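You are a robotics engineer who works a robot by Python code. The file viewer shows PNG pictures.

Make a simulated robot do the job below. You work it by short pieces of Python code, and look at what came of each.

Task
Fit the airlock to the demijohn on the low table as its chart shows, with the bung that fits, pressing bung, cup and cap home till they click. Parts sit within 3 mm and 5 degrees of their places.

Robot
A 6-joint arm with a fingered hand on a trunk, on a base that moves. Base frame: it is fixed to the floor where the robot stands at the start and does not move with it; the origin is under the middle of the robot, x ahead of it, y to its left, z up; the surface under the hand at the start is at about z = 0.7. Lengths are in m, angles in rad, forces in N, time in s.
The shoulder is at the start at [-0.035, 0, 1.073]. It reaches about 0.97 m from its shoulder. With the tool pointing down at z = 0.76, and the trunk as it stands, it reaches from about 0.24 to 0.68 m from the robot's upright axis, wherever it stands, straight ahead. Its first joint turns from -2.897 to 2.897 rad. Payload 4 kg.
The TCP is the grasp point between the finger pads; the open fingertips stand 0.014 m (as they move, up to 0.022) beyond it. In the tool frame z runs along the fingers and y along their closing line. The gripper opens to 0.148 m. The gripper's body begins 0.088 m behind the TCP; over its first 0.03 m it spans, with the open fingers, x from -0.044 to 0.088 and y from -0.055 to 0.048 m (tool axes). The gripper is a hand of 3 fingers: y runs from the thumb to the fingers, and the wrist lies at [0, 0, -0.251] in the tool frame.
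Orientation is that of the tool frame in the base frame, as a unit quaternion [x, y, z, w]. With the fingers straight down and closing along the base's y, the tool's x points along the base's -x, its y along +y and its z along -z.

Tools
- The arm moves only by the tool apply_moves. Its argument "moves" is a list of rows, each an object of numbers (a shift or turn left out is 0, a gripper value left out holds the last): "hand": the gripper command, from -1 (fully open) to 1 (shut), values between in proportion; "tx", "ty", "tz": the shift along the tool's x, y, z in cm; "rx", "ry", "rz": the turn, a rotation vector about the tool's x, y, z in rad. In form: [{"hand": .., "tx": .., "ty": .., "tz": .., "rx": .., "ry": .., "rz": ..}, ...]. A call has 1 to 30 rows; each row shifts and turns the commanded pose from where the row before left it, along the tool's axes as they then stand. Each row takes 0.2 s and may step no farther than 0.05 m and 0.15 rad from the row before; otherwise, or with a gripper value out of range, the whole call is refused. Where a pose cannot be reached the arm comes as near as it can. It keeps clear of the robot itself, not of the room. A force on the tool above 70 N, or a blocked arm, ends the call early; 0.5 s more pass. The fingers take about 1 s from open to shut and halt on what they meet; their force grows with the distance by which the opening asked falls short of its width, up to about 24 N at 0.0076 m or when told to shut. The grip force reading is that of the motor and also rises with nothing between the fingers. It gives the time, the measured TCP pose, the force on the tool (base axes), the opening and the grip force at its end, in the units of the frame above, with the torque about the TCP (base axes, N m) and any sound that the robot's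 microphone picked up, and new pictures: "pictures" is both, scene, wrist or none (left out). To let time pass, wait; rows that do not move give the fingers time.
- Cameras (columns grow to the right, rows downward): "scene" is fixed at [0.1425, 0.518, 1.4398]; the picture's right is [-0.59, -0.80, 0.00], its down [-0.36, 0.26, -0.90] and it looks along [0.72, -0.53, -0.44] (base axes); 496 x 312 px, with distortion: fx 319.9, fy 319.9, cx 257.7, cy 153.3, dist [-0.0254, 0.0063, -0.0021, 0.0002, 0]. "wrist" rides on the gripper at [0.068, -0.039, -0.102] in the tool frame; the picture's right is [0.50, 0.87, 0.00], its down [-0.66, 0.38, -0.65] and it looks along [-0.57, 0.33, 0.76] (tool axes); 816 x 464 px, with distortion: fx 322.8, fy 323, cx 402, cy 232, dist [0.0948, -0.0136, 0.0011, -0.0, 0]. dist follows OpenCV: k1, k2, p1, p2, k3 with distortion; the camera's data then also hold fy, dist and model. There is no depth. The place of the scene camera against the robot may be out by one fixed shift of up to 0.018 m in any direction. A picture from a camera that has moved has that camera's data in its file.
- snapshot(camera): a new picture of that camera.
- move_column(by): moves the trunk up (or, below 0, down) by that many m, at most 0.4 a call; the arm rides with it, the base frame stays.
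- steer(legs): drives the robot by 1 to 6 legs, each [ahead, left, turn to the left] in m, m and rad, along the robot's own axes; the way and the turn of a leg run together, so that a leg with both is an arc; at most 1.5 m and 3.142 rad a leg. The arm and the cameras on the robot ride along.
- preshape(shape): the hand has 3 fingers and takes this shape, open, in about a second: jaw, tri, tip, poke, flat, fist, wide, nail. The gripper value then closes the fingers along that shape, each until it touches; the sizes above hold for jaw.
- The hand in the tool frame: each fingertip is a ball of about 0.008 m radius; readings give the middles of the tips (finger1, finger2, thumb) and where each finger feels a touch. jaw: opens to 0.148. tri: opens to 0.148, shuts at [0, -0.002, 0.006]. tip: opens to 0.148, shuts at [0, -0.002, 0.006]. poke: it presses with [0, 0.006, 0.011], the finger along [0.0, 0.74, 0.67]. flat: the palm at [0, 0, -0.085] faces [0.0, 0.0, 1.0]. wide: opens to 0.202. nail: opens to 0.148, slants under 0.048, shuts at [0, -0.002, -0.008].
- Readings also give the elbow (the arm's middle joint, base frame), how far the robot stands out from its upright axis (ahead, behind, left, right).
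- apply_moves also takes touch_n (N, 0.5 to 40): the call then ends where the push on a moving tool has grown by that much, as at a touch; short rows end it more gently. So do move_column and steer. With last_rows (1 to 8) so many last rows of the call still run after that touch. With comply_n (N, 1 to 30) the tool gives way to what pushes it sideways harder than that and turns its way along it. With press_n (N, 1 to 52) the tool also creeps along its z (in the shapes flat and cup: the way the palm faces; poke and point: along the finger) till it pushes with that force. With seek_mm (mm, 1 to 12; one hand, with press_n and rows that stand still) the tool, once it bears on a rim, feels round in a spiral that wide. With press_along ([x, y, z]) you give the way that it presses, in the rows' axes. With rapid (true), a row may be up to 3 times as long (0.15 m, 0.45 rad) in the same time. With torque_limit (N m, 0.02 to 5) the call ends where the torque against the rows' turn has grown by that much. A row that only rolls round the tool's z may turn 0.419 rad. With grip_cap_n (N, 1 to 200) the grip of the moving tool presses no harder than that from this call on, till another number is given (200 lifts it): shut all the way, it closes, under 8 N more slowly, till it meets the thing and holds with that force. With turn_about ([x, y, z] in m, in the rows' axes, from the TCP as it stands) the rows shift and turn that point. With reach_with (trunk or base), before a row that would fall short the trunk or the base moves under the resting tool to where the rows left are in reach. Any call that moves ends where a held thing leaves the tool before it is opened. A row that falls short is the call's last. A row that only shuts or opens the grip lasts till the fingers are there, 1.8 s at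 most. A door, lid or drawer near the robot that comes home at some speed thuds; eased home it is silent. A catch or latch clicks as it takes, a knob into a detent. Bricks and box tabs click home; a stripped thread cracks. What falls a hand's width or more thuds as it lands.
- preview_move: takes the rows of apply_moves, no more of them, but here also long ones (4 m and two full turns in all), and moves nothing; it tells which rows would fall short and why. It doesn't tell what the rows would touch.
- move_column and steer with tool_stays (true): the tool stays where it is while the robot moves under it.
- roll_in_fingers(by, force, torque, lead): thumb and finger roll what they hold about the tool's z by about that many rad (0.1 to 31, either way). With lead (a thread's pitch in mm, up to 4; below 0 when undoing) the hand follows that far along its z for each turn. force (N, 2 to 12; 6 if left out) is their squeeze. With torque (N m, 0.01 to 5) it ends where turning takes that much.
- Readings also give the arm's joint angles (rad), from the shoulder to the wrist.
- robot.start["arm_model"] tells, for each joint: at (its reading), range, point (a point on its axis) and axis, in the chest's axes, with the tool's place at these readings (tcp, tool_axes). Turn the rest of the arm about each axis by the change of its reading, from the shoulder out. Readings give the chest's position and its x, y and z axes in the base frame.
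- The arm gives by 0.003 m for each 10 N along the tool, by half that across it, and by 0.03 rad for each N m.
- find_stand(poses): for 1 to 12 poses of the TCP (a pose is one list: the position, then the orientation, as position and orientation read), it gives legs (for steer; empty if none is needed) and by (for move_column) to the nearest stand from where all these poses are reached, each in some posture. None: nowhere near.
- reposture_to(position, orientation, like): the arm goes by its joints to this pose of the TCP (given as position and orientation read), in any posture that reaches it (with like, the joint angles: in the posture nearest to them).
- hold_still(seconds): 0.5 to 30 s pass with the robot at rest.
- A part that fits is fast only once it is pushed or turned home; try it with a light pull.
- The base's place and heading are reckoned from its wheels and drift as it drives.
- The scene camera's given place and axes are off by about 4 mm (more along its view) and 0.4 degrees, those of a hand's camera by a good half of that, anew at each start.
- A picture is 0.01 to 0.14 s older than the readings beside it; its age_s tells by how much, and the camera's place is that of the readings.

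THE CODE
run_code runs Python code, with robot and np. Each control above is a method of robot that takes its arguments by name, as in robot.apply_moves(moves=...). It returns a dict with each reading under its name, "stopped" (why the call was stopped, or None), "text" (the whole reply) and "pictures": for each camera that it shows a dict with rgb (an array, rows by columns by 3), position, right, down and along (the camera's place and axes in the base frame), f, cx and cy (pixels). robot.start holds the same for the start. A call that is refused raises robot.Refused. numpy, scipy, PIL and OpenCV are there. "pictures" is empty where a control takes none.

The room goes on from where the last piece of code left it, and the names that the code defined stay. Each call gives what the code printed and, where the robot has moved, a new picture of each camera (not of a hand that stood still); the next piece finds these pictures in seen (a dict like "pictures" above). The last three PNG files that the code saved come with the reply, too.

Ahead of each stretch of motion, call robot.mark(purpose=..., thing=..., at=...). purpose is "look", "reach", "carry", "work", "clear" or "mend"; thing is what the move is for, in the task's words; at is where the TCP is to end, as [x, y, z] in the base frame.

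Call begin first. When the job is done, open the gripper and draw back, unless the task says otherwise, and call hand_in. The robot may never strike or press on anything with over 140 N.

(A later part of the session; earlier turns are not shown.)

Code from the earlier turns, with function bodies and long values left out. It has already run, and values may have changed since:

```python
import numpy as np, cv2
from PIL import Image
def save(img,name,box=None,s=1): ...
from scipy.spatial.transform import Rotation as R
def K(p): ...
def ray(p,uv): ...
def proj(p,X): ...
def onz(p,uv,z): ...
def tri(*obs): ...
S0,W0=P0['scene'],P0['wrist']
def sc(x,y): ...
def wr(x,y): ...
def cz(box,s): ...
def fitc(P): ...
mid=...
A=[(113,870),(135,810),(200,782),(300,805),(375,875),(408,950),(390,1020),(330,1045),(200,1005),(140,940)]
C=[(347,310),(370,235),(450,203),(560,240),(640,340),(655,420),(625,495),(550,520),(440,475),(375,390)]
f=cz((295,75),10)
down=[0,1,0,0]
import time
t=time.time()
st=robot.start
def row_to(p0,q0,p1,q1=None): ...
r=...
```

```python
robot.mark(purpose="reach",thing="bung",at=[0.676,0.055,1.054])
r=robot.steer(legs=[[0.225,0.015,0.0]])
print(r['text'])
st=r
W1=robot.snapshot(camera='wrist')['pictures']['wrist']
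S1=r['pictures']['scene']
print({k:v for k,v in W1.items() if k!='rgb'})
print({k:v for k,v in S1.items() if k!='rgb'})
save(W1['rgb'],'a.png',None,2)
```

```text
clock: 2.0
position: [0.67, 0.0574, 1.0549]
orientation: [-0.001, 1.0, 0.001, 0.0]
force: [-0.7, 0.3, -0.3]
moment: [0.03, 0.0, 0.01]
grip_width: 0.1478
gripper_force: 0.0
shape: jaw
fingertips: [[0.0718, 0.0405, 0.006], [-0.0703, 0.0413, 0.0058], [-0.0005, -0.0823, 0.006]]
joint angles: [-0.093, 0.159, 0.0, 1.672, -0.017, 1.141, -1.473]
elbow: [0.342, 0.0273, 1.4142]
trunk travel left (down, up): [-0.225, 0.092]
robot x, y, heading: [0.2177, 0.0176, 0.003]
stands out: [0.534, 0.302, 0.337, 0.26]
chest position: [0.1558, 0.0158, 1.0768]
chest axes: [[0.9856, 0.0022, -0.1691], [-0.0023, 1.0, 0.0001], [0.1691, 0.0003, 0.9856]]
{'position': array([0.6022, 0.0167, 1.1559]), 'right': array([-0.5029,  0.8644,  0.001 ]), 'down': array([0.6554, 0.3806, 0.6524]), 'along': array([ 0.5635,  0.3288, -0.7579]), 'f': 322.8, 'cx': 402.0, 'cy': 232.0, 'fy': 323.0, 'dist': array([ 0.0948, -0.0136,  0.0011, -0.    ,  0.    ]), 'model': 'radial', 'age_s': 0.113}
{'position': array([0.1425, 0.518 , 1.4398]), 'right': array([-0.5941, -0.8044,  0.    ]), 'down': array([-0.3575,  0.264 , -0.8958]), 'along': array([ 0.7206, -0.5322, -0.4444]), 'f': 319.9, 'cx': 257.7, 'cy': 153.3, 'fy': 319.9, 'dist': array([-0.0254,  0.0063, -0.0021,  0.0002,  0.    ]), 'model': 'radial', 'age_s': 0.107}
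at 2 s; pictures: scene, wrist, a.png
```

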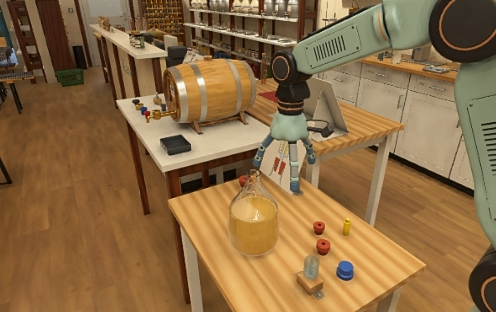

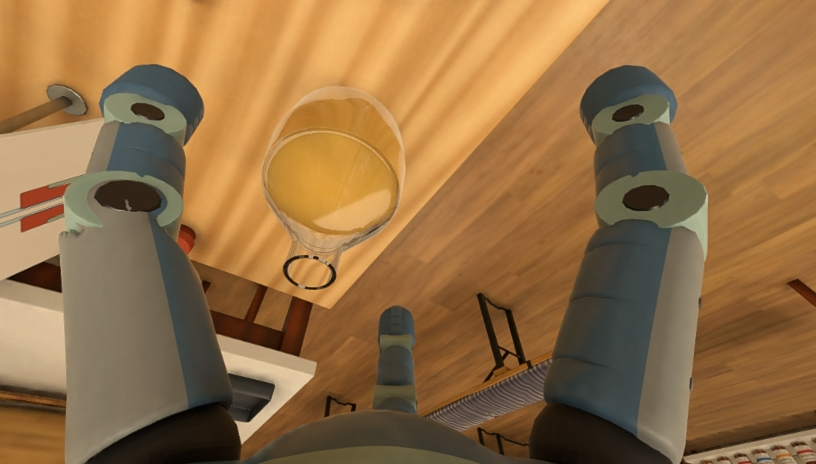

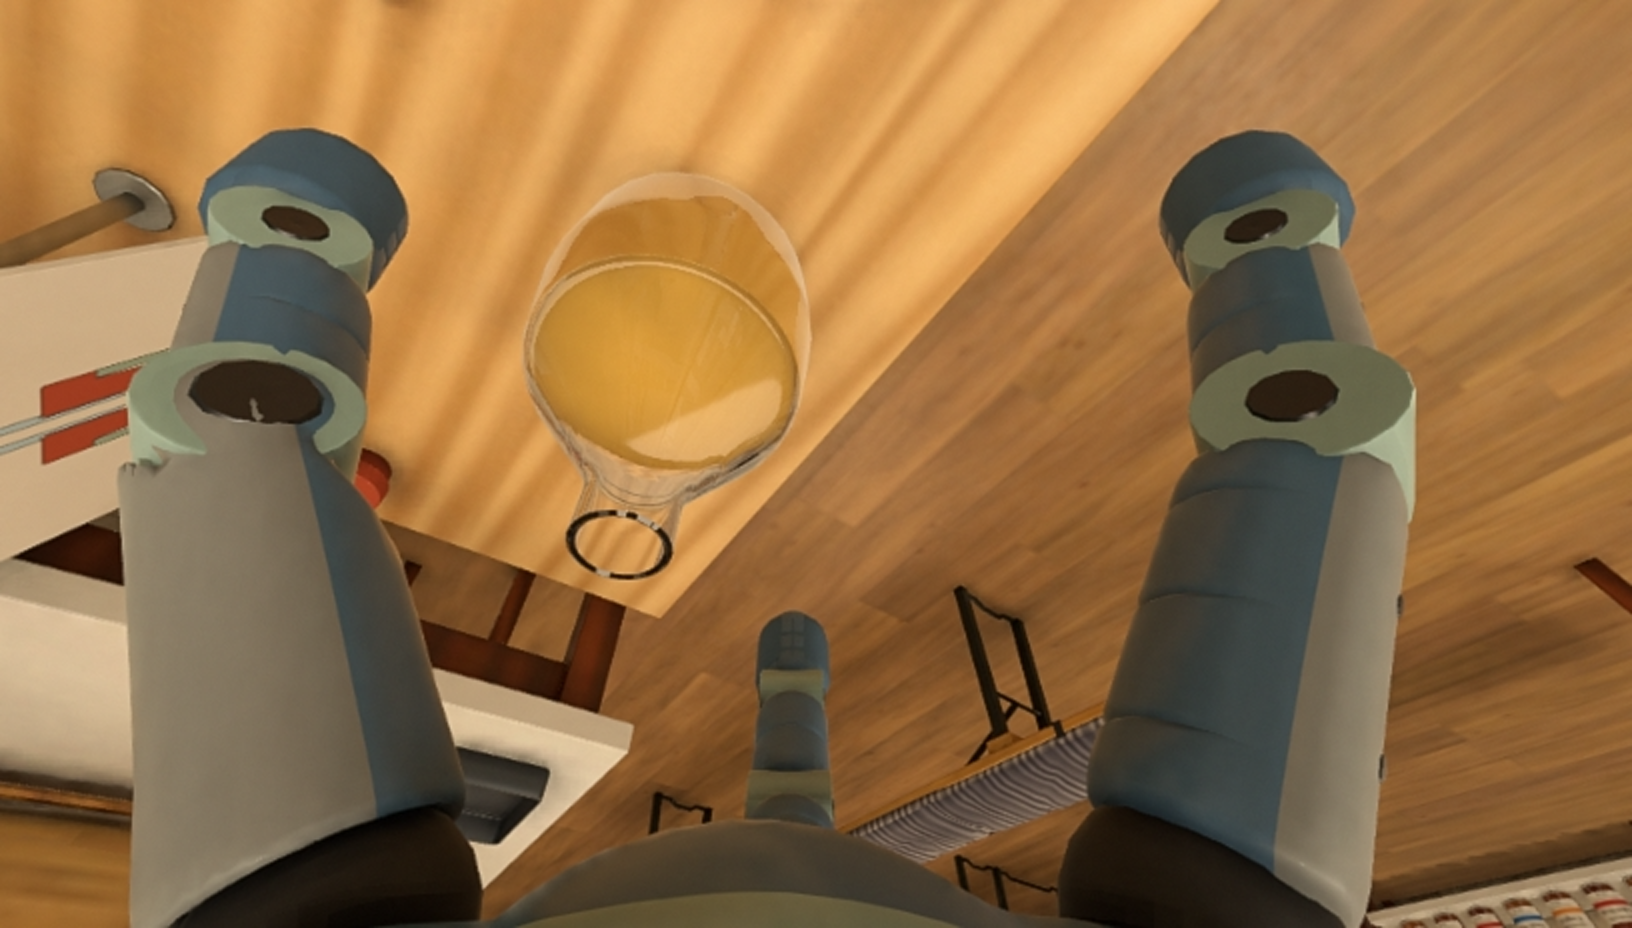

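```python
save(W1['rgb'],'a.png',(275,240,345,300),14)
save(W1['rgb'],'b.png',(0,160,90,250),10)
save(W1['rgb'],'c.png',(160,210,210,270),14)
```

```text
at 2 s; pictures: a.png, b.png, c.png
```

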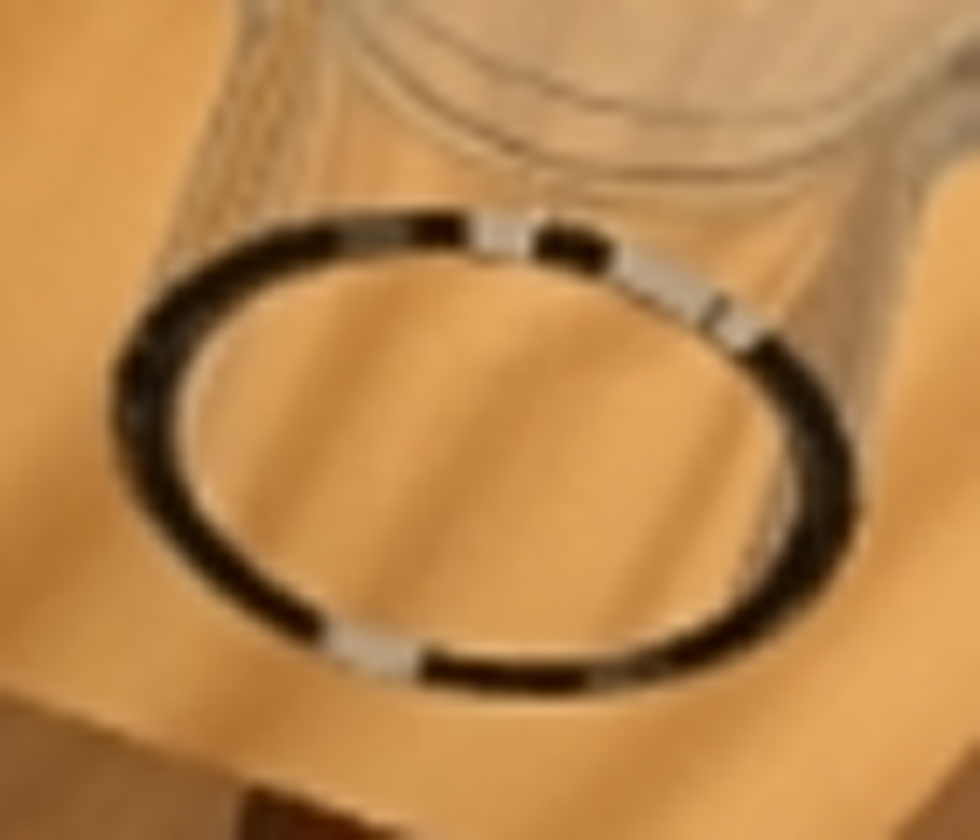

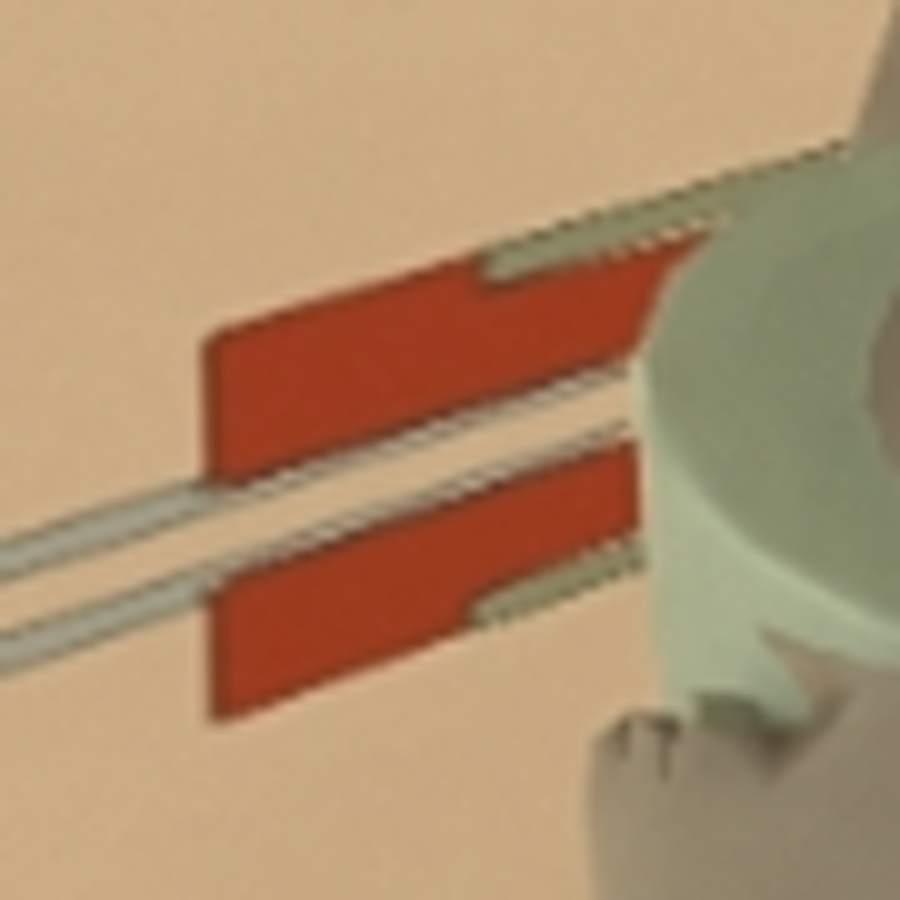

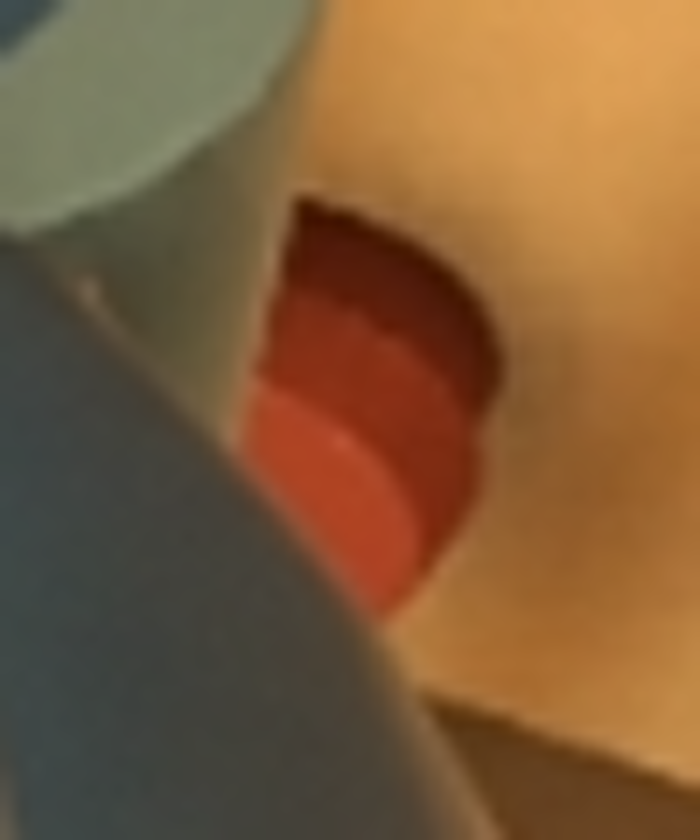

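```python
f=cz((275,240),14)
outer=[(110,400),(135,325),(200,262),(300,222),(420,210),(570,224),(780,340),(840,420),(860,495),(835,575),(760,642),(660,684),(540,698),(430,684),(300,640),(200,570),(135,480)]
inner=[(175,415),(200,340),(260,285),(350,257),(440,250),(570,268),(740,360),(785,420),(797,490),(775,565),(720,620),(640,652),(540,660),(430,650),(320,618),(230,548),(188,480)]
for z in (0.97,0.974,0.978,0.982):
    o=fitc([onz(W1,f(*q),z) for q in outer]); i=fitc([onz(W1,f(*q),z) for q in inner])
    m=fitc([onz(W0,cz((215,330),10)(*q),z) for q in mid])
    print(z,o[:2],i[:2],m[:2],o[2].std())
def circ(c,d,z,n=48):
    a=np.linspace(0,2*np.pi,n+1); return np.c_[c[0]+d/2*np.cos(a),c[1]+d/2*np.sin(a),np.full(n+1,z)]
def overlay(p,box,s,curves,name,col=(0,255,0)):
    x0,y0,x1,y1=box
    im=cv2.resize(p['rgb'][y0:y1,x0:x1],None,fx=s,fy=s,interpolation=cv2.INTER_CUBIC).copy()
    for c in curves:
        uv=(proj(p,c)-[x0,y0]+.5)*s-.5
        cv2.polylines(im,[np.round(uv*8).astype(np.int32)],False,col,1,cv2.LINE_AA,3)
    Image.fromarray(im).save(name)
g=cz((290,210),12)
cA=onz(S0,g(402,405),0.745);cB=onz(S0,g(353,178),0.745);print(cA,cB)
overlay(S0,(305,215,340,260),22,[circ(cA,.043,.745),circ(cA,.043,.727),circ(cA,.033,.707),circ(cB,.037,.745),circ(cB,.037,.727),circ(cB,.027,.707)],'a.png')
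cC=onz(S0,cz((225,160),16)(320,293),0.745);print(cC)
overlay(S0,(232,168,262,195),26,[circ(cC,.049,.745),circ(cC,.049,.727),circ(cC,.039,.707)],'b.png')
```

```text
0.97 (array([0.8185, 0.0527]), np.float64(0.04333521426235099)) (array([0.8187, 0.0527]), np.float64(0.03673546572410372)) (array([0.8155, 0.0515]), np.float64(0.04049388134473357)) 0.0001836400748354096
0.974 (array([0.8139, 0.0519]), np.float64(0.04240277285806106)) (array([0.814 , 0.0519]), np.float64(0.03594503074348486)) (array([0.8062, 0.0504]), np.float64(0.039626310239358906)) 0.0001796887015199686
0.978 (array([0.8092, 0.0512]), np.float64(0.041470331453894095)) (array([0.8094, 0.0511]), np.float64(0.035154595762865365)) (array([0.7969, 0.0494]), np.float64(0.038758739133963584)) 0.0001757373282045372
0.982 (array([0.8046, 0.0504]), np.float64(0.04053789004959991)) (array([0.8047, 0.0504]), np.float64(0.034364160782234345)) (array([0.7876, 0.0483]), np.float64(0.03789116802852594)) 0.00017178595488907575
[ 0.6381 -0.102   0.745 ] [ 0.7106 -0.1591  0.745 ]
[ 1.1141 -0.1303  0.745 ]
at 2 s; pictures: a.png, b.png
```

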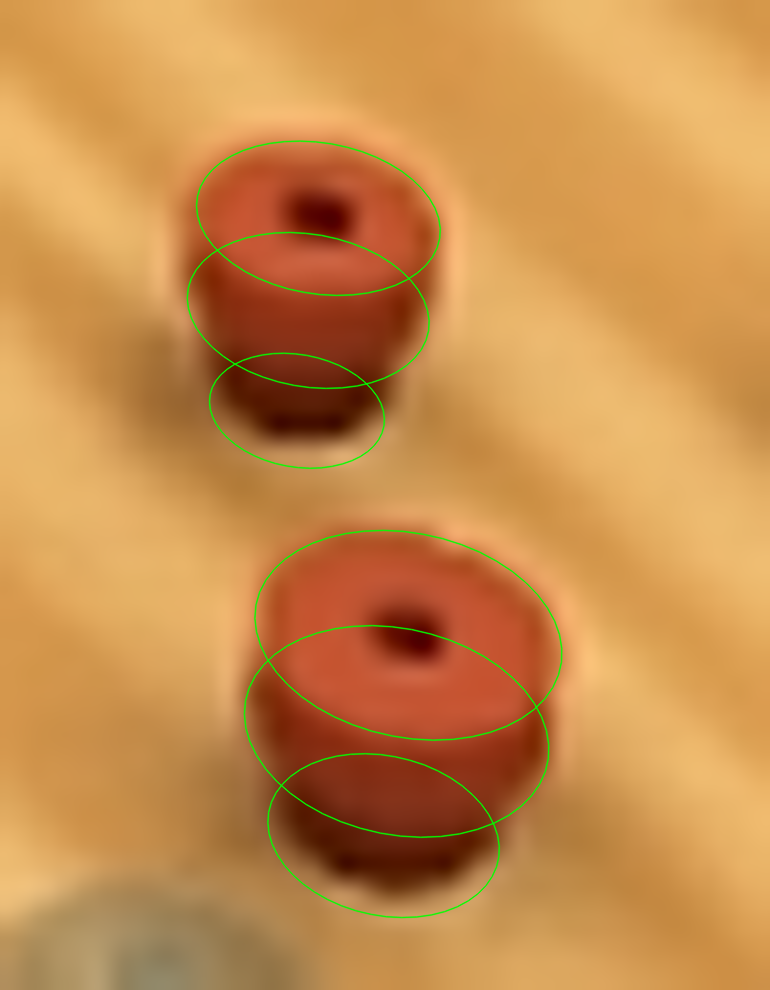

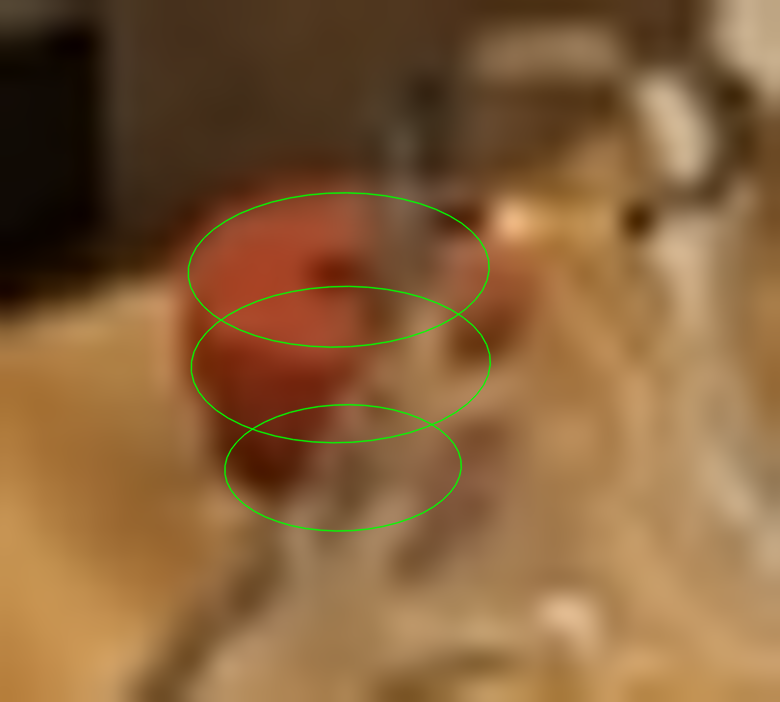

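```python
QD=[0,1,0,0]
log=[]
def path_rows(pts,q0,q1=None,step=0.04,hand0=None,hand1=None,hfrac=(0,1),nmin=2,ease=True):
    """smooth path through pts (Bezier control polygon), eased at both ends"""
    from scipy.special import comb
    pts=np.array(pts,float);n=len(pts)-1
    u=np.linspace(0,1,400)
    B=sum(comb(n,i)*((1-u)**(n-i)*u**i)[:,None]*pts[i] for i in range(n+1))
    L=np.r_[0,np.cumsum(np.linalg.norm(np.diff(B,axis=0),axis=1))]
    R0=R.from_quat(q0);rv=(R0.inv()*R.from_quat(q1)).as_rotvec() if q1 is not None else np.zeros(3)
    N=max(nmin,int(np.ceil(max(L[-1]/step,np.linalg.norm(rv)/0.13)))+(2 if ease else 0))
    w=np.ones(N)
    if ease and N>=5: w[0]=w[-1]=0.35;w[1]=w[-2]=0.75
    s=np.r_[0,np.cumsum(w)/w.sum()]
    Pp=np.stack([np.interp(s*L[-1],L,B[:,k]) for k in range(3)],1) if L[-1]>1e-9 else np.repeat(B[:1],N+1,0)
    Rs=[R0*R.from_rotvec(rv*x) for x in s]
    rows=[]
    for i in range(N):
        d=Rs[i].inv().apply(Pp[i+1]-Pp[i])*100;r_=(Rs[i].inv()*Rs[i+1]).as_rotvec()
        row=dict(tx=float(d[0]),ty=float(d[1]),tz=float(d[2]),rx=float(r_[0]),ry=float(r_[1]),rz=float(r_[2]))
        if hand1 is not None:
            a=np.clip(((i+1)/N-hfrac[0])/(hfrac[1]-hfrac[0]),0,1);h0=hand1 if hand0 is None else hand0
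            row['hand']=float(h0+(hand1-h0)*a)
        rows.append(row)
    return rows
def brief(r):
    for l in r['text'].split('\n'):
        if not l.startswith(('elbow','stands out','chest axes','shape','robot x')): print(l)
def do(rows,**kw):
    global st
    r=robot.apply_moves(moves=rows,**kw);st=r;log.append(r);brief(r);return r
def go(pts,q=QD,kw={},**k):
    return do(path_rows([st['position']]+list(pts),st['orientation'],q,**k),**kw)
def snap(c='wrist'): return robot.snapshot(camera=c)['pictures'][c]
robot.mark(purpose="reach",thing="bung",at=[0.655,-0.102,0.742])
r=go([[0.657,-0.10,0.96],[0.655,-0.102,0.82]],hand0=-1,hand1=-0.05)
W2=snap()
save(W2['rgb'],'a.png',None,2)
```

```text
clock: 4.4
position: [0.6559, -0.1023, 0.8215]
orientation: [-0.001, 1.0, 0.001, 0.0]
force: [0.0, 0.3, 0.8]
moment: [0.01, 0.02, 0.01]
grip_width: 0.0707
gripper_force: 0.0
fingertips: [[0.0347, 0.0192, 0.0062], [-0.0353, 0.0202, 0.0061], [0.0003, -0.0454, 0.0053]]
joint angles: [0.251, 0.513, 0.0, 1.883, 0.077, 0.583, -1.883]
joints allow a turn about the tool's z of: [4.887, -1.047]
trunk travel left (down, up): [-0.225, 0.092]
chest position: [0.1558, 0.0159, 1.0767]
at 4 s; pictures: scene, wrist, a.png
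```

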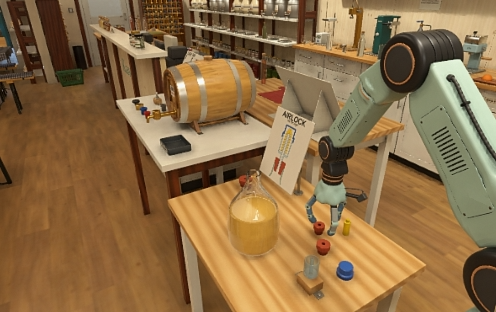

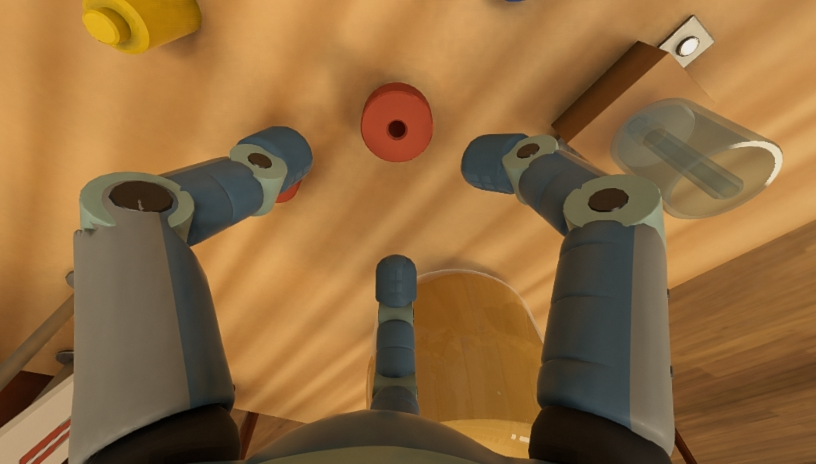

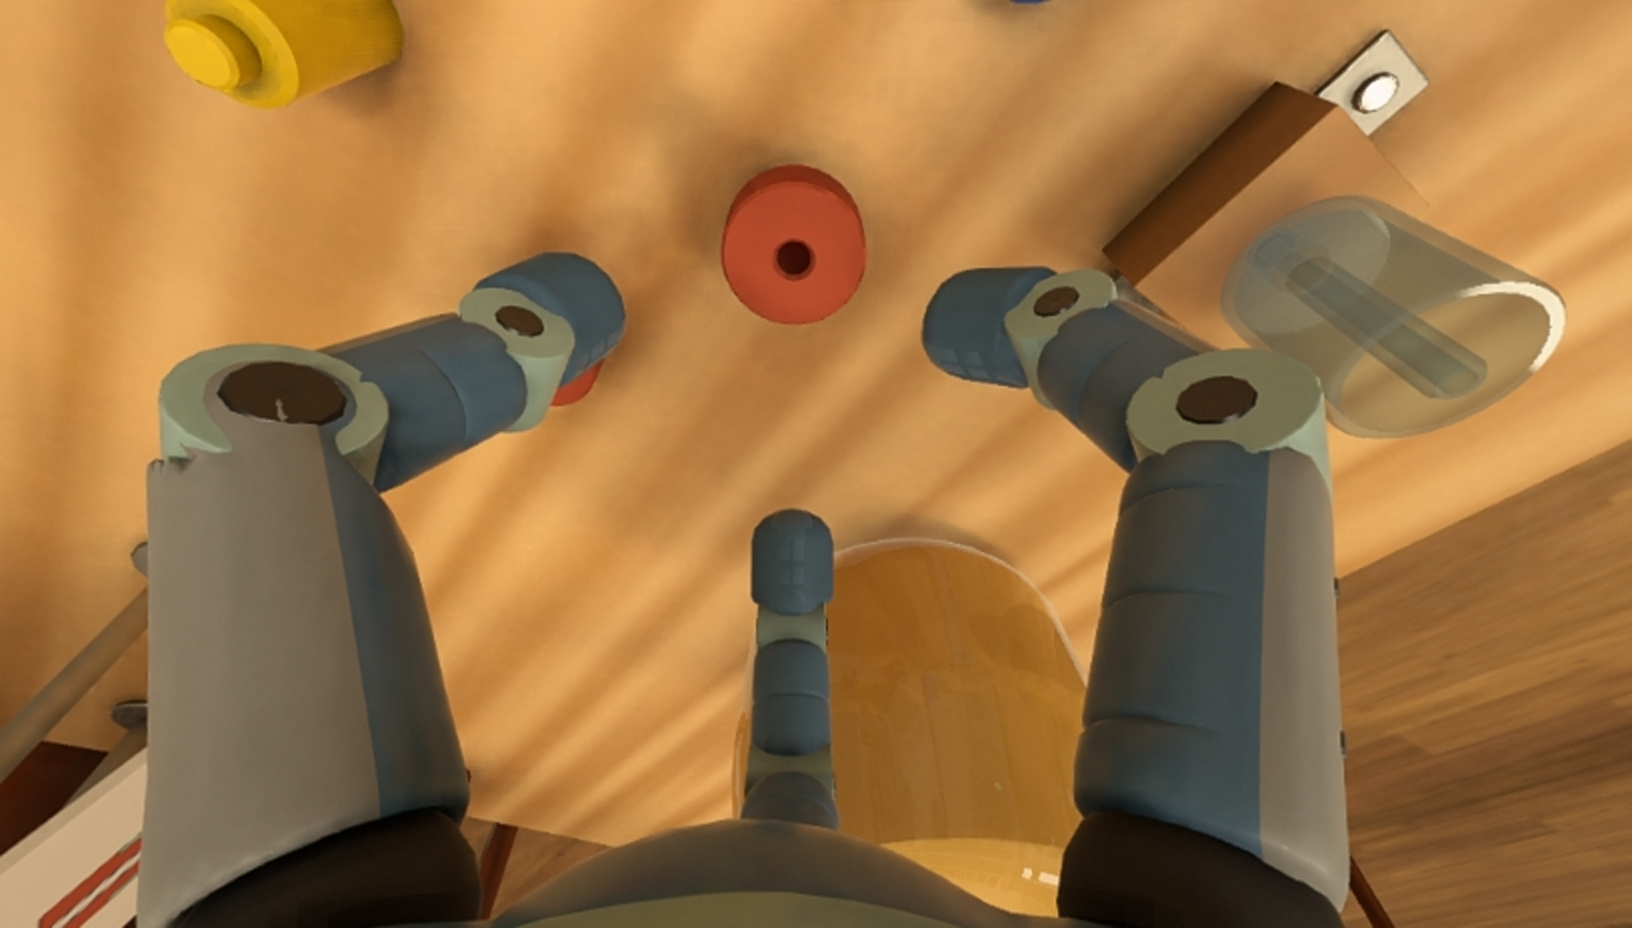

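```python
def tool2base(r,v): return np.array(r['position'])+R.from_quat(r['orientation']).apply(v)
print(proj(W2,tool2base(st,st['fingertips'])), proj(W2,np.array(st['position'])))
save(W2['rgb'],'a.png',(350,75,445,170),10)
save(W2['rgb'],'b.png',(540,0,800,230),5)
save(W2['rgb'],'c.png',(70,0,215,70),8)
```

```text
[[491.414  158.575 ]
 [400.1563 270.3896]
 [291.7419 153.2898]] [[400.0079 212.8292]]
at 4 s; pictures: a.png, b.png, c.png
```

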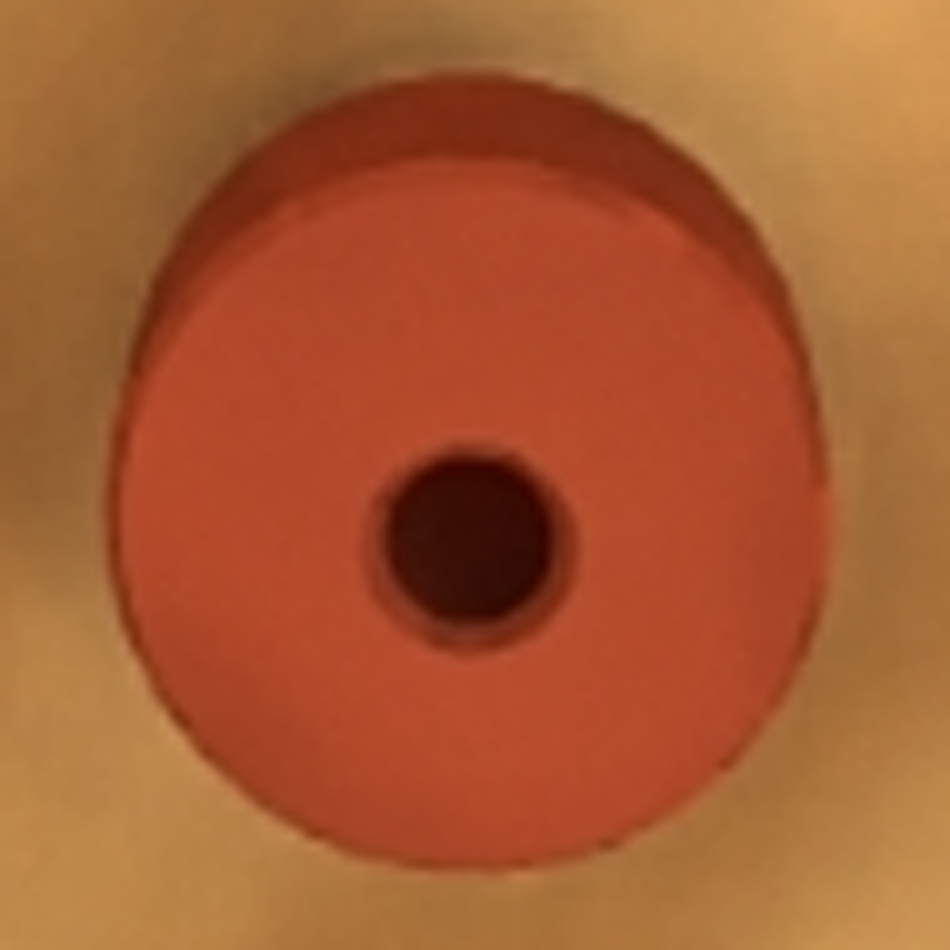

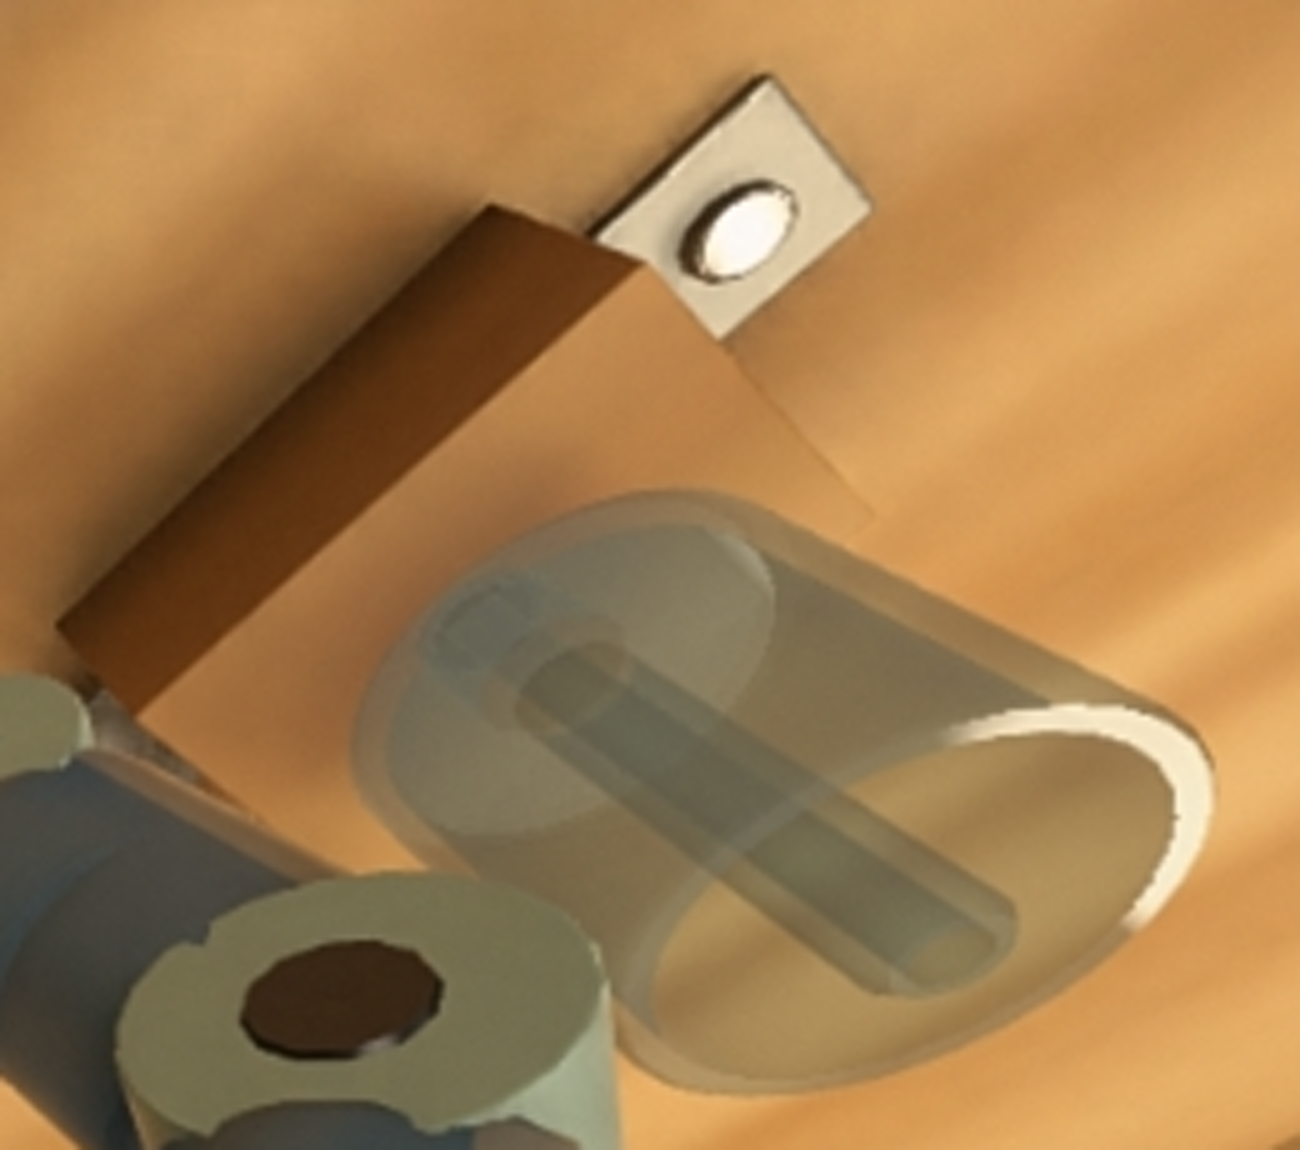

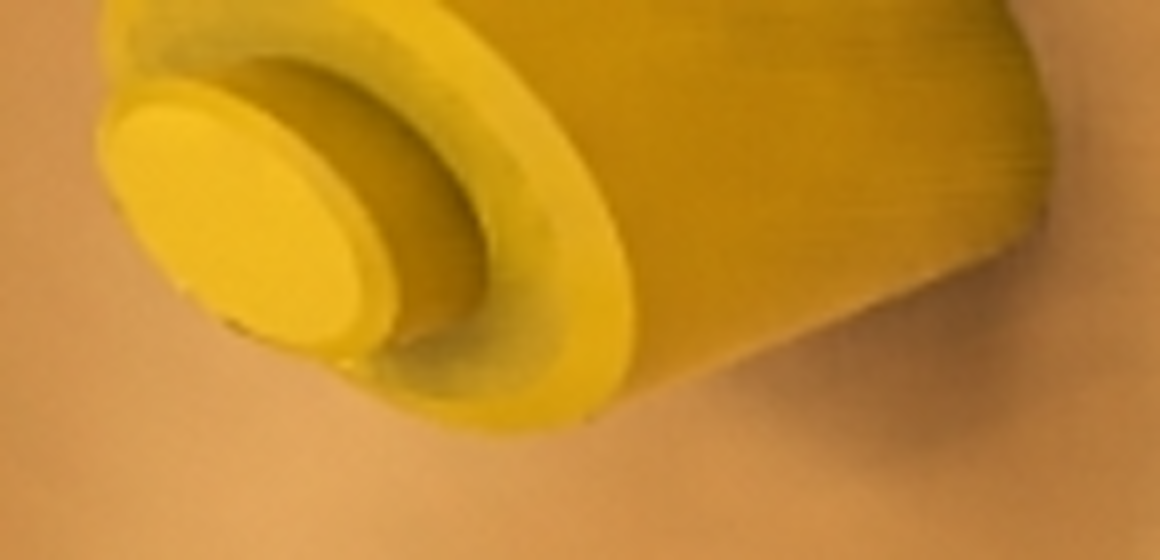

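```python
fa=cz((350,75),10);fb=cz((540,0),5);fc=cz((70,0),8)
g0=cz((195,15),8);g1=cz((295,75),10)
print('hole',tri((W2,fa(471,548)),(W0,g0(266,918))))
print('screw',tri((W2,fb(747,230)),(W0,g1(612,238))))
print('plate c1',tri((W2,fb(770,77)),(W0,g1(573,120))))
print('plate c2',tri((W2,fb(872,208)),(W0,g1(720,222))))
print('blk bot',tri((W2,fb(493,205)),(W0,g1(414,203))))
print('blk top',tri((W2,fb(640,265)),(W0,g1(385,282))))
print('blk top2',tri((W2,fb(875,517)),(W0,g1(703,490))))
print('blk top3',tri((W2,fb(137,718)),(W0,g1(192,632))))
print('tube top',tri((W2,fb(950,948)),(W0,g1(360,820))))
print('float top',tri((W2,fc(232,225)),(W0,wr(261,270))))
top=[(113,510),(150,345),(270,215),(470,157),(670,212),(795,350),(832,520),(790,700),(660,828),(470,872),(280,825),(150,690)]
for z in (0.735,0.74,0.745): print(z,fitc([onz(W2,fa(*q),z) for q in top])[:2],fitc([onz(W0,g0(*q),z) for q in A])[:2])
for z in (0.72,0.725,0.73): print(z,fitc([onz(W2,fa(*q),z) for q in [(160,280),(230,175),(330,100),(470,70),(610,100),(710,172),(780,280)]])[:2])
cuptop=[(1215,790),(1180,725),(1090,702),(940,738),(760,825),(660,925),(615,1020),(660,1080),(770,1095),(950,1050),(1140,930)]
c0=[(193,770),(230,675),(340,638),(470,680),(535,800),(500,900),(390,947),(250,890)]
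for z in (0.795,0.8,0.805): print('cup',z,fitc([onz(W2,fb(*q),z) for q in cuptop])[:2],fitc([onz(W0,g1(*q),z) for q in c0])[:2])
```

```text
hole (array([ 0.6577, -0.104 ,  0.7359]), [0.0016, 0.0016])
screw (array([0.5464, 0.0252, 0.7037]), [0.0014, 0.0014])
plate c1 (array([0.5365, 0.0148, 0.7005]), [0.0013, 0.0013])
plate c2 (array([0.5383, 0.0371, 0.7007]), [0.0015, 0.0015])
blk bot (array([0.5573, 0.0006, 0.6997]), [0.0014, 0.0014])
blk top (array([0.5575, 0.001 , 0.7276]), [0.0013, 0.0013])
blk top2 (array([0.561 , 0.0476, 0.7282]), [0.0012, 0.0012])
blk top3 (array([ 0.6153, -0.0044,  0.7289]), [0.0018, 0.0018])
tube top (array([0.5881, 0.0215, 0.8001]), [0.0008, 0.0008])
float top (array([ 0.6897, -0.2488,  0.7355]), [0.0007, 0.0007])
0.735 (array([ 0.6594, -0.1029]), np.float64(0.04402777200096975)) (array([ 0.6568, -0.105 ]), np.float64(0.044034379528979144))
0.74 (array([ 0.6575, -0.1039]), np.float64(0.042867314120086014)) (array([ 0.6535, -0.1037]), np.float64(0.04351227400931184))
0.745 (array([ 0.6556, -0.1049]), np.float64(0.04170685623918725)) (array([ 0.6503, -0.1024]), np.float64(0.04299016848964109))
0.72 (array([ 0.6587, -0.1034]), np.float64(0.042407785670576625))
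0.725 (array([ 0.6569, -0.1044]), np.float64(0.0413719335535703))
0.73 (array([ 0.6552, -0.1053]), np.float64(0.040336081436469794))
cup 0.795 (array([0.5893, 0.0225]), np.float64(0.03970533214404901)) (array([0.5869, 0.0209]), np.float64(0.04089986625668596))
cup 0.8 (array([0.5892, 0.0162]), np.float64(0.03817467169132075)) (array([0.5841, 0.0206]), np.float64(0.04033448242675925))
cup 0.805 (array([0.5891, 0.0098]), np.float64(0.03664401123859313)) (array([0.5813, 0.0204]), np.float64(0.03976909859684514))
at 4 s; pictures: none, as the robot has not moved
```

```python
r=go([[0.657,-0.102,0.78],[0.657,-0.102,0.7335]],step=0.03,hand0=-0.05,hand1=0.1)
W3=snap()
r=do([dict(hand=1.0)])
W4=snap()
save(W3['rgb'],'a.png',(280,110,520,320),4)
save(W4['rgb'],'b.png',(280,110,520,320),4)
```

```text
clock: 5.9
position: [0.6552, -0.104, 0.7311]
orientation: [-0.001, 1.0, 0.001, 0.0]
force: [0.1, -0.4, -0.4]
moment: [0.03, -0.02, -0.04]
grip_width: 0.0655
gripper_force: 0.0
fingertips: [[0.0365, 0.0208, 0.0063], [-0.0357, 0.0216, 0.0065], [0.0001, -0.0407, 0.0056]]
joint angles: [0.244, 0.714, 0.0, 1.852, 0.103, 0.414, -1.906]
joints allow a turn about the tool's z of: [4.887, -1.047]
trunk travel left (down, up): [-0.225, 0.092]
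chest position: [0.1557, 0.0159, 1.0767]
clock: 7.6
position: [0.6553, -0.1041, 0.7306]
orientation: [-0.001, 1.0, 0.001, 0.0]
force: [0.0, 0.7, -0.3]
mean force: [0.03, 0.02, 0.21]
moment: [0.03, 0.01, 0.0]
grip_width: 0.0373
gripper_force: 24.2
fingertips: [[0.0236, 0.0131, 0.0057], [-0.0232, 0.0145, 0.0049], [-0.0005, -0.0243, 0.0048]]
touch: [[0.0211, 0.0108, 0.0047], [-0.0187, 0.013, 0.005], [0.0, -0.0186, 0.0053]]
joint angles: [0.246, 0.714, 0.0, 1.852, 0.103, 0.414, -1.906]
joints allow a turn about the tool's z of: [4.887, -1.047]
trunk travel left (down, up): [-0.225, 0.092]
chest position: [0.1558, 0.0159, 1.0767]
at 8 s; pictures: scene, wrist, a.png, b.png
```

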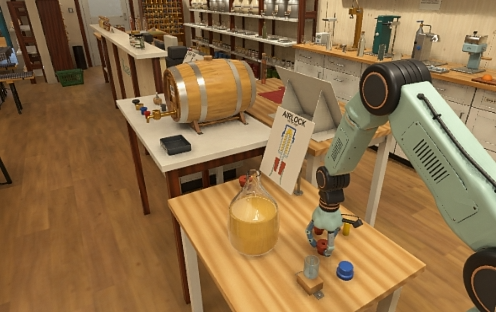

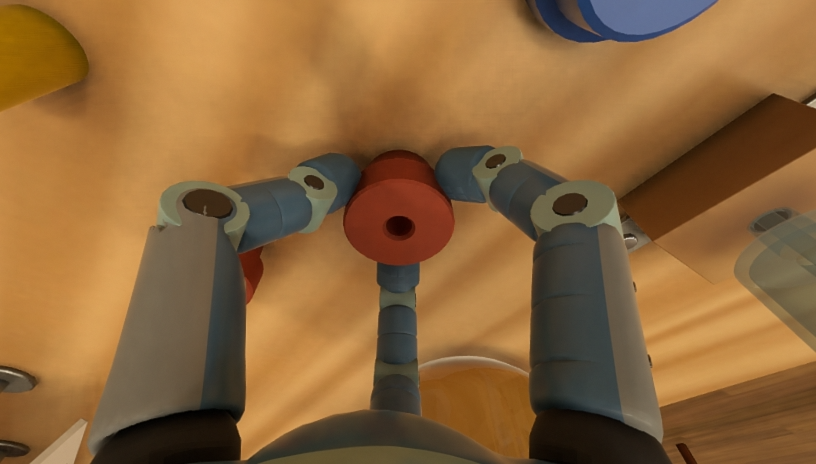

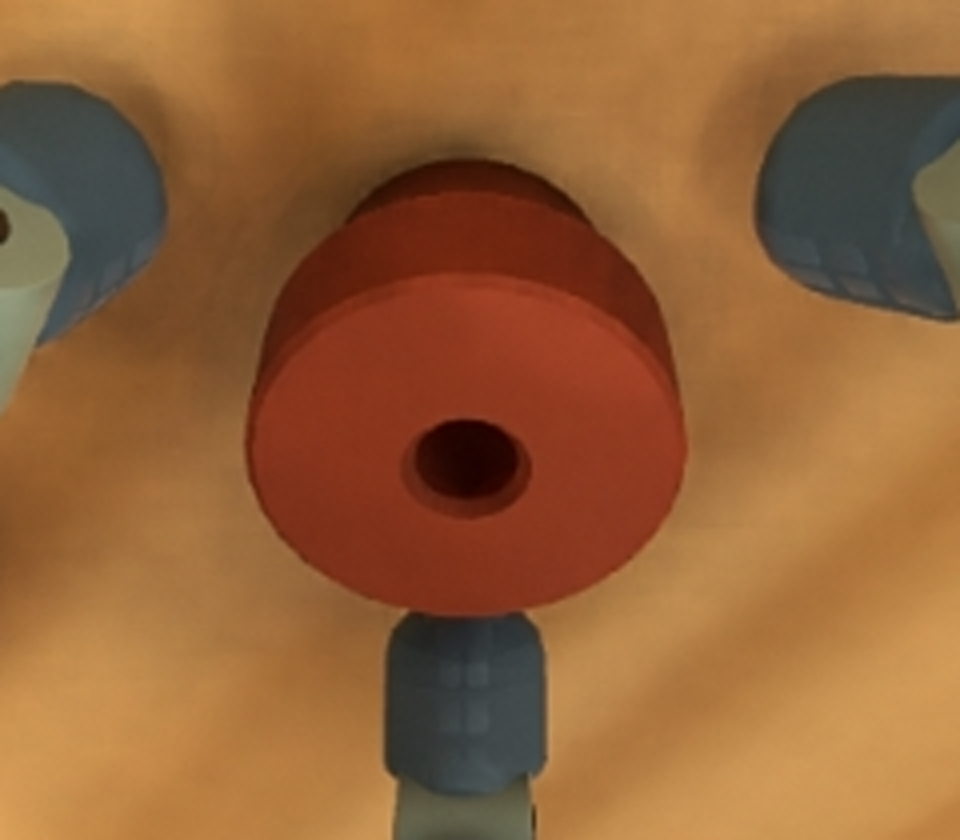

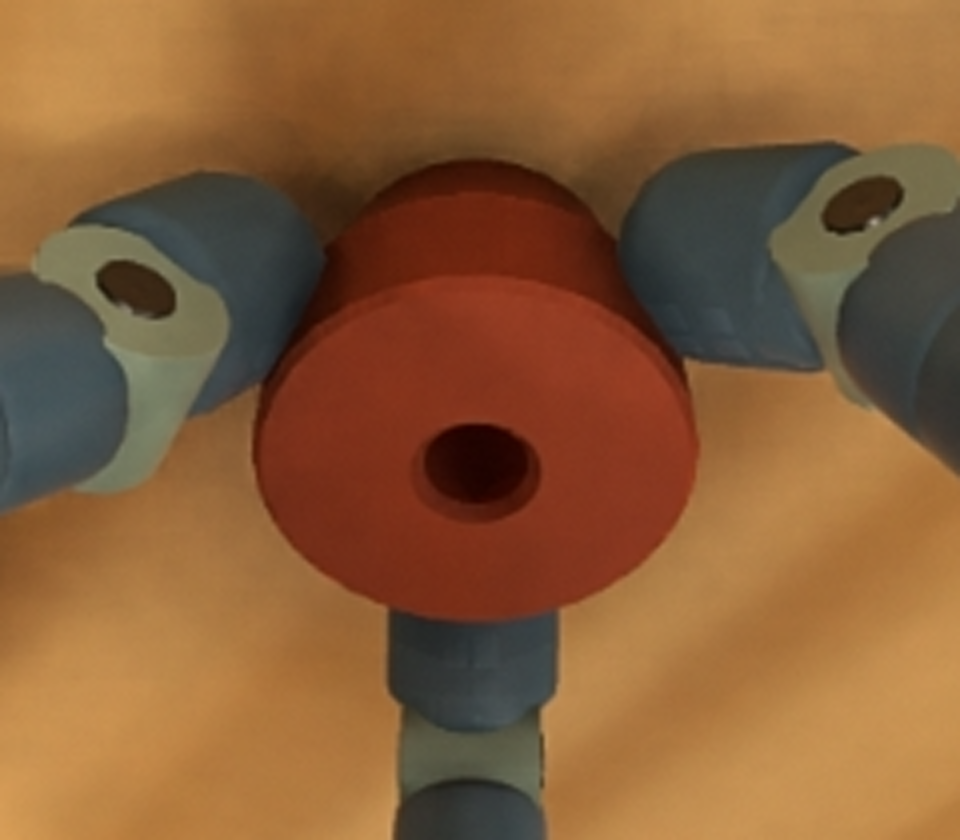

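```python
from scipy.optimize import least_squares
from scipy.ndimage import map_coordinates, gaussian_filter
def edge_refine(p,c,d,z,chan,angles=None,w=3.0,sign=0):
    """subpixel edge points near the projected circle; chan: float image"""
    a=np.radians(np.arange(0,360,6) if angles is None else np.array(angles))
    P=np.c_[c[0]+d/2*np.cos(a),c[1]+d/2*np.sin(a),np.full(len(a),z)]
    P2=np.c_[c[0]+d/2*np.cos(a+.01),c[1]+d/2*np.sin(a+.01),np.full(len(a),z)]
    uv=proj(p,P);t=proj(p,P2)-uv;t/=np.linalg.norm(t,axis=1)[:,None];n=np.c_[t[:,1],-t[:,0]]
    cc=proj(p,[c[0],c[1],z])[0];n*=np.sign(((uv-cc)*n).sum(1))[:,None]
    s=np.arange(-w,w+.01,.1);out=[]
    for u,nn in zip(uv,n):
        q=u+s[:,None]*nn;v=map_coordinates(chan,[q[:,1],q[:,0]],order=3,mode='nearest');g=np.gradient(v)
        g=np.abs(g) if sign==0 else g*sign
        out.append(q[np.argmax(g)])
    return np.array(out)
fz=cz((280,110),4)
t3=[(248,445),(275,360),(350,298),(467,272),(585,298),(660,360),(688,445),(655,535),(570,596),(467,616),(365,596),(280,535)]
t4=[(255,448),(283,363),(360,300),(476,275),(595,301),(670,364),(698,448),(665,540),(580,601),(476,622),(372,601),(288,539)]
for z in (0.73,0.733,0.736,0.739,0.742):
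    print(z,fitc([onz(W2,fa(*q),z) for q in top])[:2],fitc([onz(W3,fz(*q),z) for q in t3])[:2],fitc([onz(W4,fz(*q),z) for q in t4])[:2])
print(tri((W2,fa(471,548)),(W3,fz(467,468))))
b3=[(348,218),(385,182),(430,162),(467,158),(510,163),(550,182),(588,220)]
h3=[(268,350),(290,280),(340,228),(400,200),(467,191),(535,200),(595,228),(645,280),(668,350)]
for z in (0.697,0.70,0.703): print('bot',z,fitc([onz(W3,fz(*q),z) for q in b3])[:2])
for z in (0.714,0.717,0.72): print('headbot',z,fitc([onz(W3,fz(*q),z) for q in h3])[:2])
```

```text
0.73 (array([ 0.6613, -0.1019]), np.float64(0.04518822988187723)) (array([ 0.6629, -0.1019]), np.float64(0.04544130823346092)) (array([ 0.6627, -0.1011]), np.float64(0.04573359527298438))
0.733 (array([ 0.6602, -0.1025]), np.float64(0.044491955153328766)) (array([ 0.6607, -0.1031]), np.float64(0.04411390877194119)) (array([ 0.6605, -0.1023]), np.float64(0.04439112183050325))
0.736 (array([ 0.659 , -0.1031]), np.float64(0.04379568042479398)) (array([ 0.6585, -0.1043]), np.float64(0.042786509310376634)) (array([ 0.6583, -0.1036]), np.float64(0.043048648388050344))
0.739 (array([ 0.6579, -0.1037]), np.float64(0.04309940569625735)) (array([ 0.6563, -0.1055]), np.float64(0.04145910984885416)) (array([ 0.6561, -0.1048]), np.float64(0.04170617494559504))
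0.742 (array([ 0.6567, -0.1043]), np.float64(0.0424031309677327)) (array([ 0.6541, -0.1067]), np.float64(0.040131710387286995)) (array([ 0.6539, -0.106 ]), np.float64(0.04036370150316742))
(array([ 0.6599, -0.1032,  0.7346]), [0.0004, 0.0004])
bot 0.697 (array([ 0.6623, -0.1026]), np.float64(0.03327745204490716))
bot 0.7 (array([ 0.6606, -0.1035]), np.float64(0.03254176776979162))
bot 0.703 (array([ 0.659 , -0.1044]), np.float64(0.0318060834946981))
headbot 0.714 (array([ 0.6628, -0.102 ]), np.float64(0.04473055902410718))
headbot 0.717 (array([ 0.6609, -0.1031]), np.float64(0.04360004784402838))
headbot 0.72 (array([ 0.659 , -0.1041]), np.float64(0.04246953666396136))
at 8 s; pictures: none, as the robot has not moved
```

```python
offB=np.array([0.0045,0.0014,0.0034])
pts=[[0.655,-0.104,0.98],[0.69,-0.07,1.075],[0.80,0.035,1.07],[0.8175,0.052,1.035]]
rows=path_rows([st['position']]+pts,st['orientation'],QD,step=0.042)
p=np.array(st['position']);Rq=R.from_quat(st['orientation'])
for w in rows:
    p=p+Rq.apply([w['tx'],w['ty'],w['tz']])/100; print(p,round(np.hypot(p[0]-.822,p[1]-.053),3))
pv=robot.preview_move(moves=rows);print(pv['text'])
robot.mark(purpose="carry",thing="bung",at=[0.8175,0.052,0.981])
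if 'every row' in pv['text']:
    r=do(rows)
    W5=snap()
    save(W5['rgb'],'a.png',(300,70,500,280),5)
```

```text
[ 0.6553 -0.1041  0.7441] 0.229
[ 0.6557 -0.1037  0.773 ] 0.228
[ 0.6569 -0.1024  0.8116] 0.227
[ 0.6594 -0.1     0.85  ] 0.223
[ 0.6635 -0.096   0.8881] 0.218
[ 0.6699 -0.0898  0.9256] 0.209
[ 0.6795 -0.0806  0.9618] 0.195
[ 0.6933 -0.0673  0.9953] 0.176
[ 0.7122 -0.0491  1.0234] 0.15
[ 0.7358 -0.0264  1.0434] 0.117
[ 0.7626 -0.0006  1.0534] 0.08
[0.7903 0.026  1.0529] 0.042
[0.81   0.045  1.0439] 0.014
[0.8173 0.052  1.0352] 0.005
every row is in reach
fingertips at the last pose, as now bent (base frame): [[0.794, 0.067, 1.031], [0.841, 0.069, 1.031], [0.818, 0.03, 1.031]]
clock: 11.0
position: [0.8183, 0.0559, 1.0381]
orientation: [0.002, 1.0, -0.002, 0.0]
force: [0.5, 0.1, -1.0]
moment: [0.01, -0.02, 0.0]
grip_width: 0.0373
gripper_force: 23.9
fingertips: [[0.0235, 0.014, 0.0061], [-0.0245, 0.0138, 0.0056], [-0.0005, -0.0243, 0.0048]]
touch: [[0.0191, 0.0105, 0.0047], [-0.0197, 0.0121, 0.0057], [0.0004, -0.0188, 0.0048]]
joint angles: [-0.07, 0.602, 0.0, 0.984, -0.017, 1.386, -1.492]
joints allow a turn about the tool's z of: [4.363, -1.396]
trunk travel left (down, up): [-0.225, 0.092]
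chest position: [0.1557, 0.0159, 1.0767]
at 11 s; pictures: scene, wrist, a.png
```

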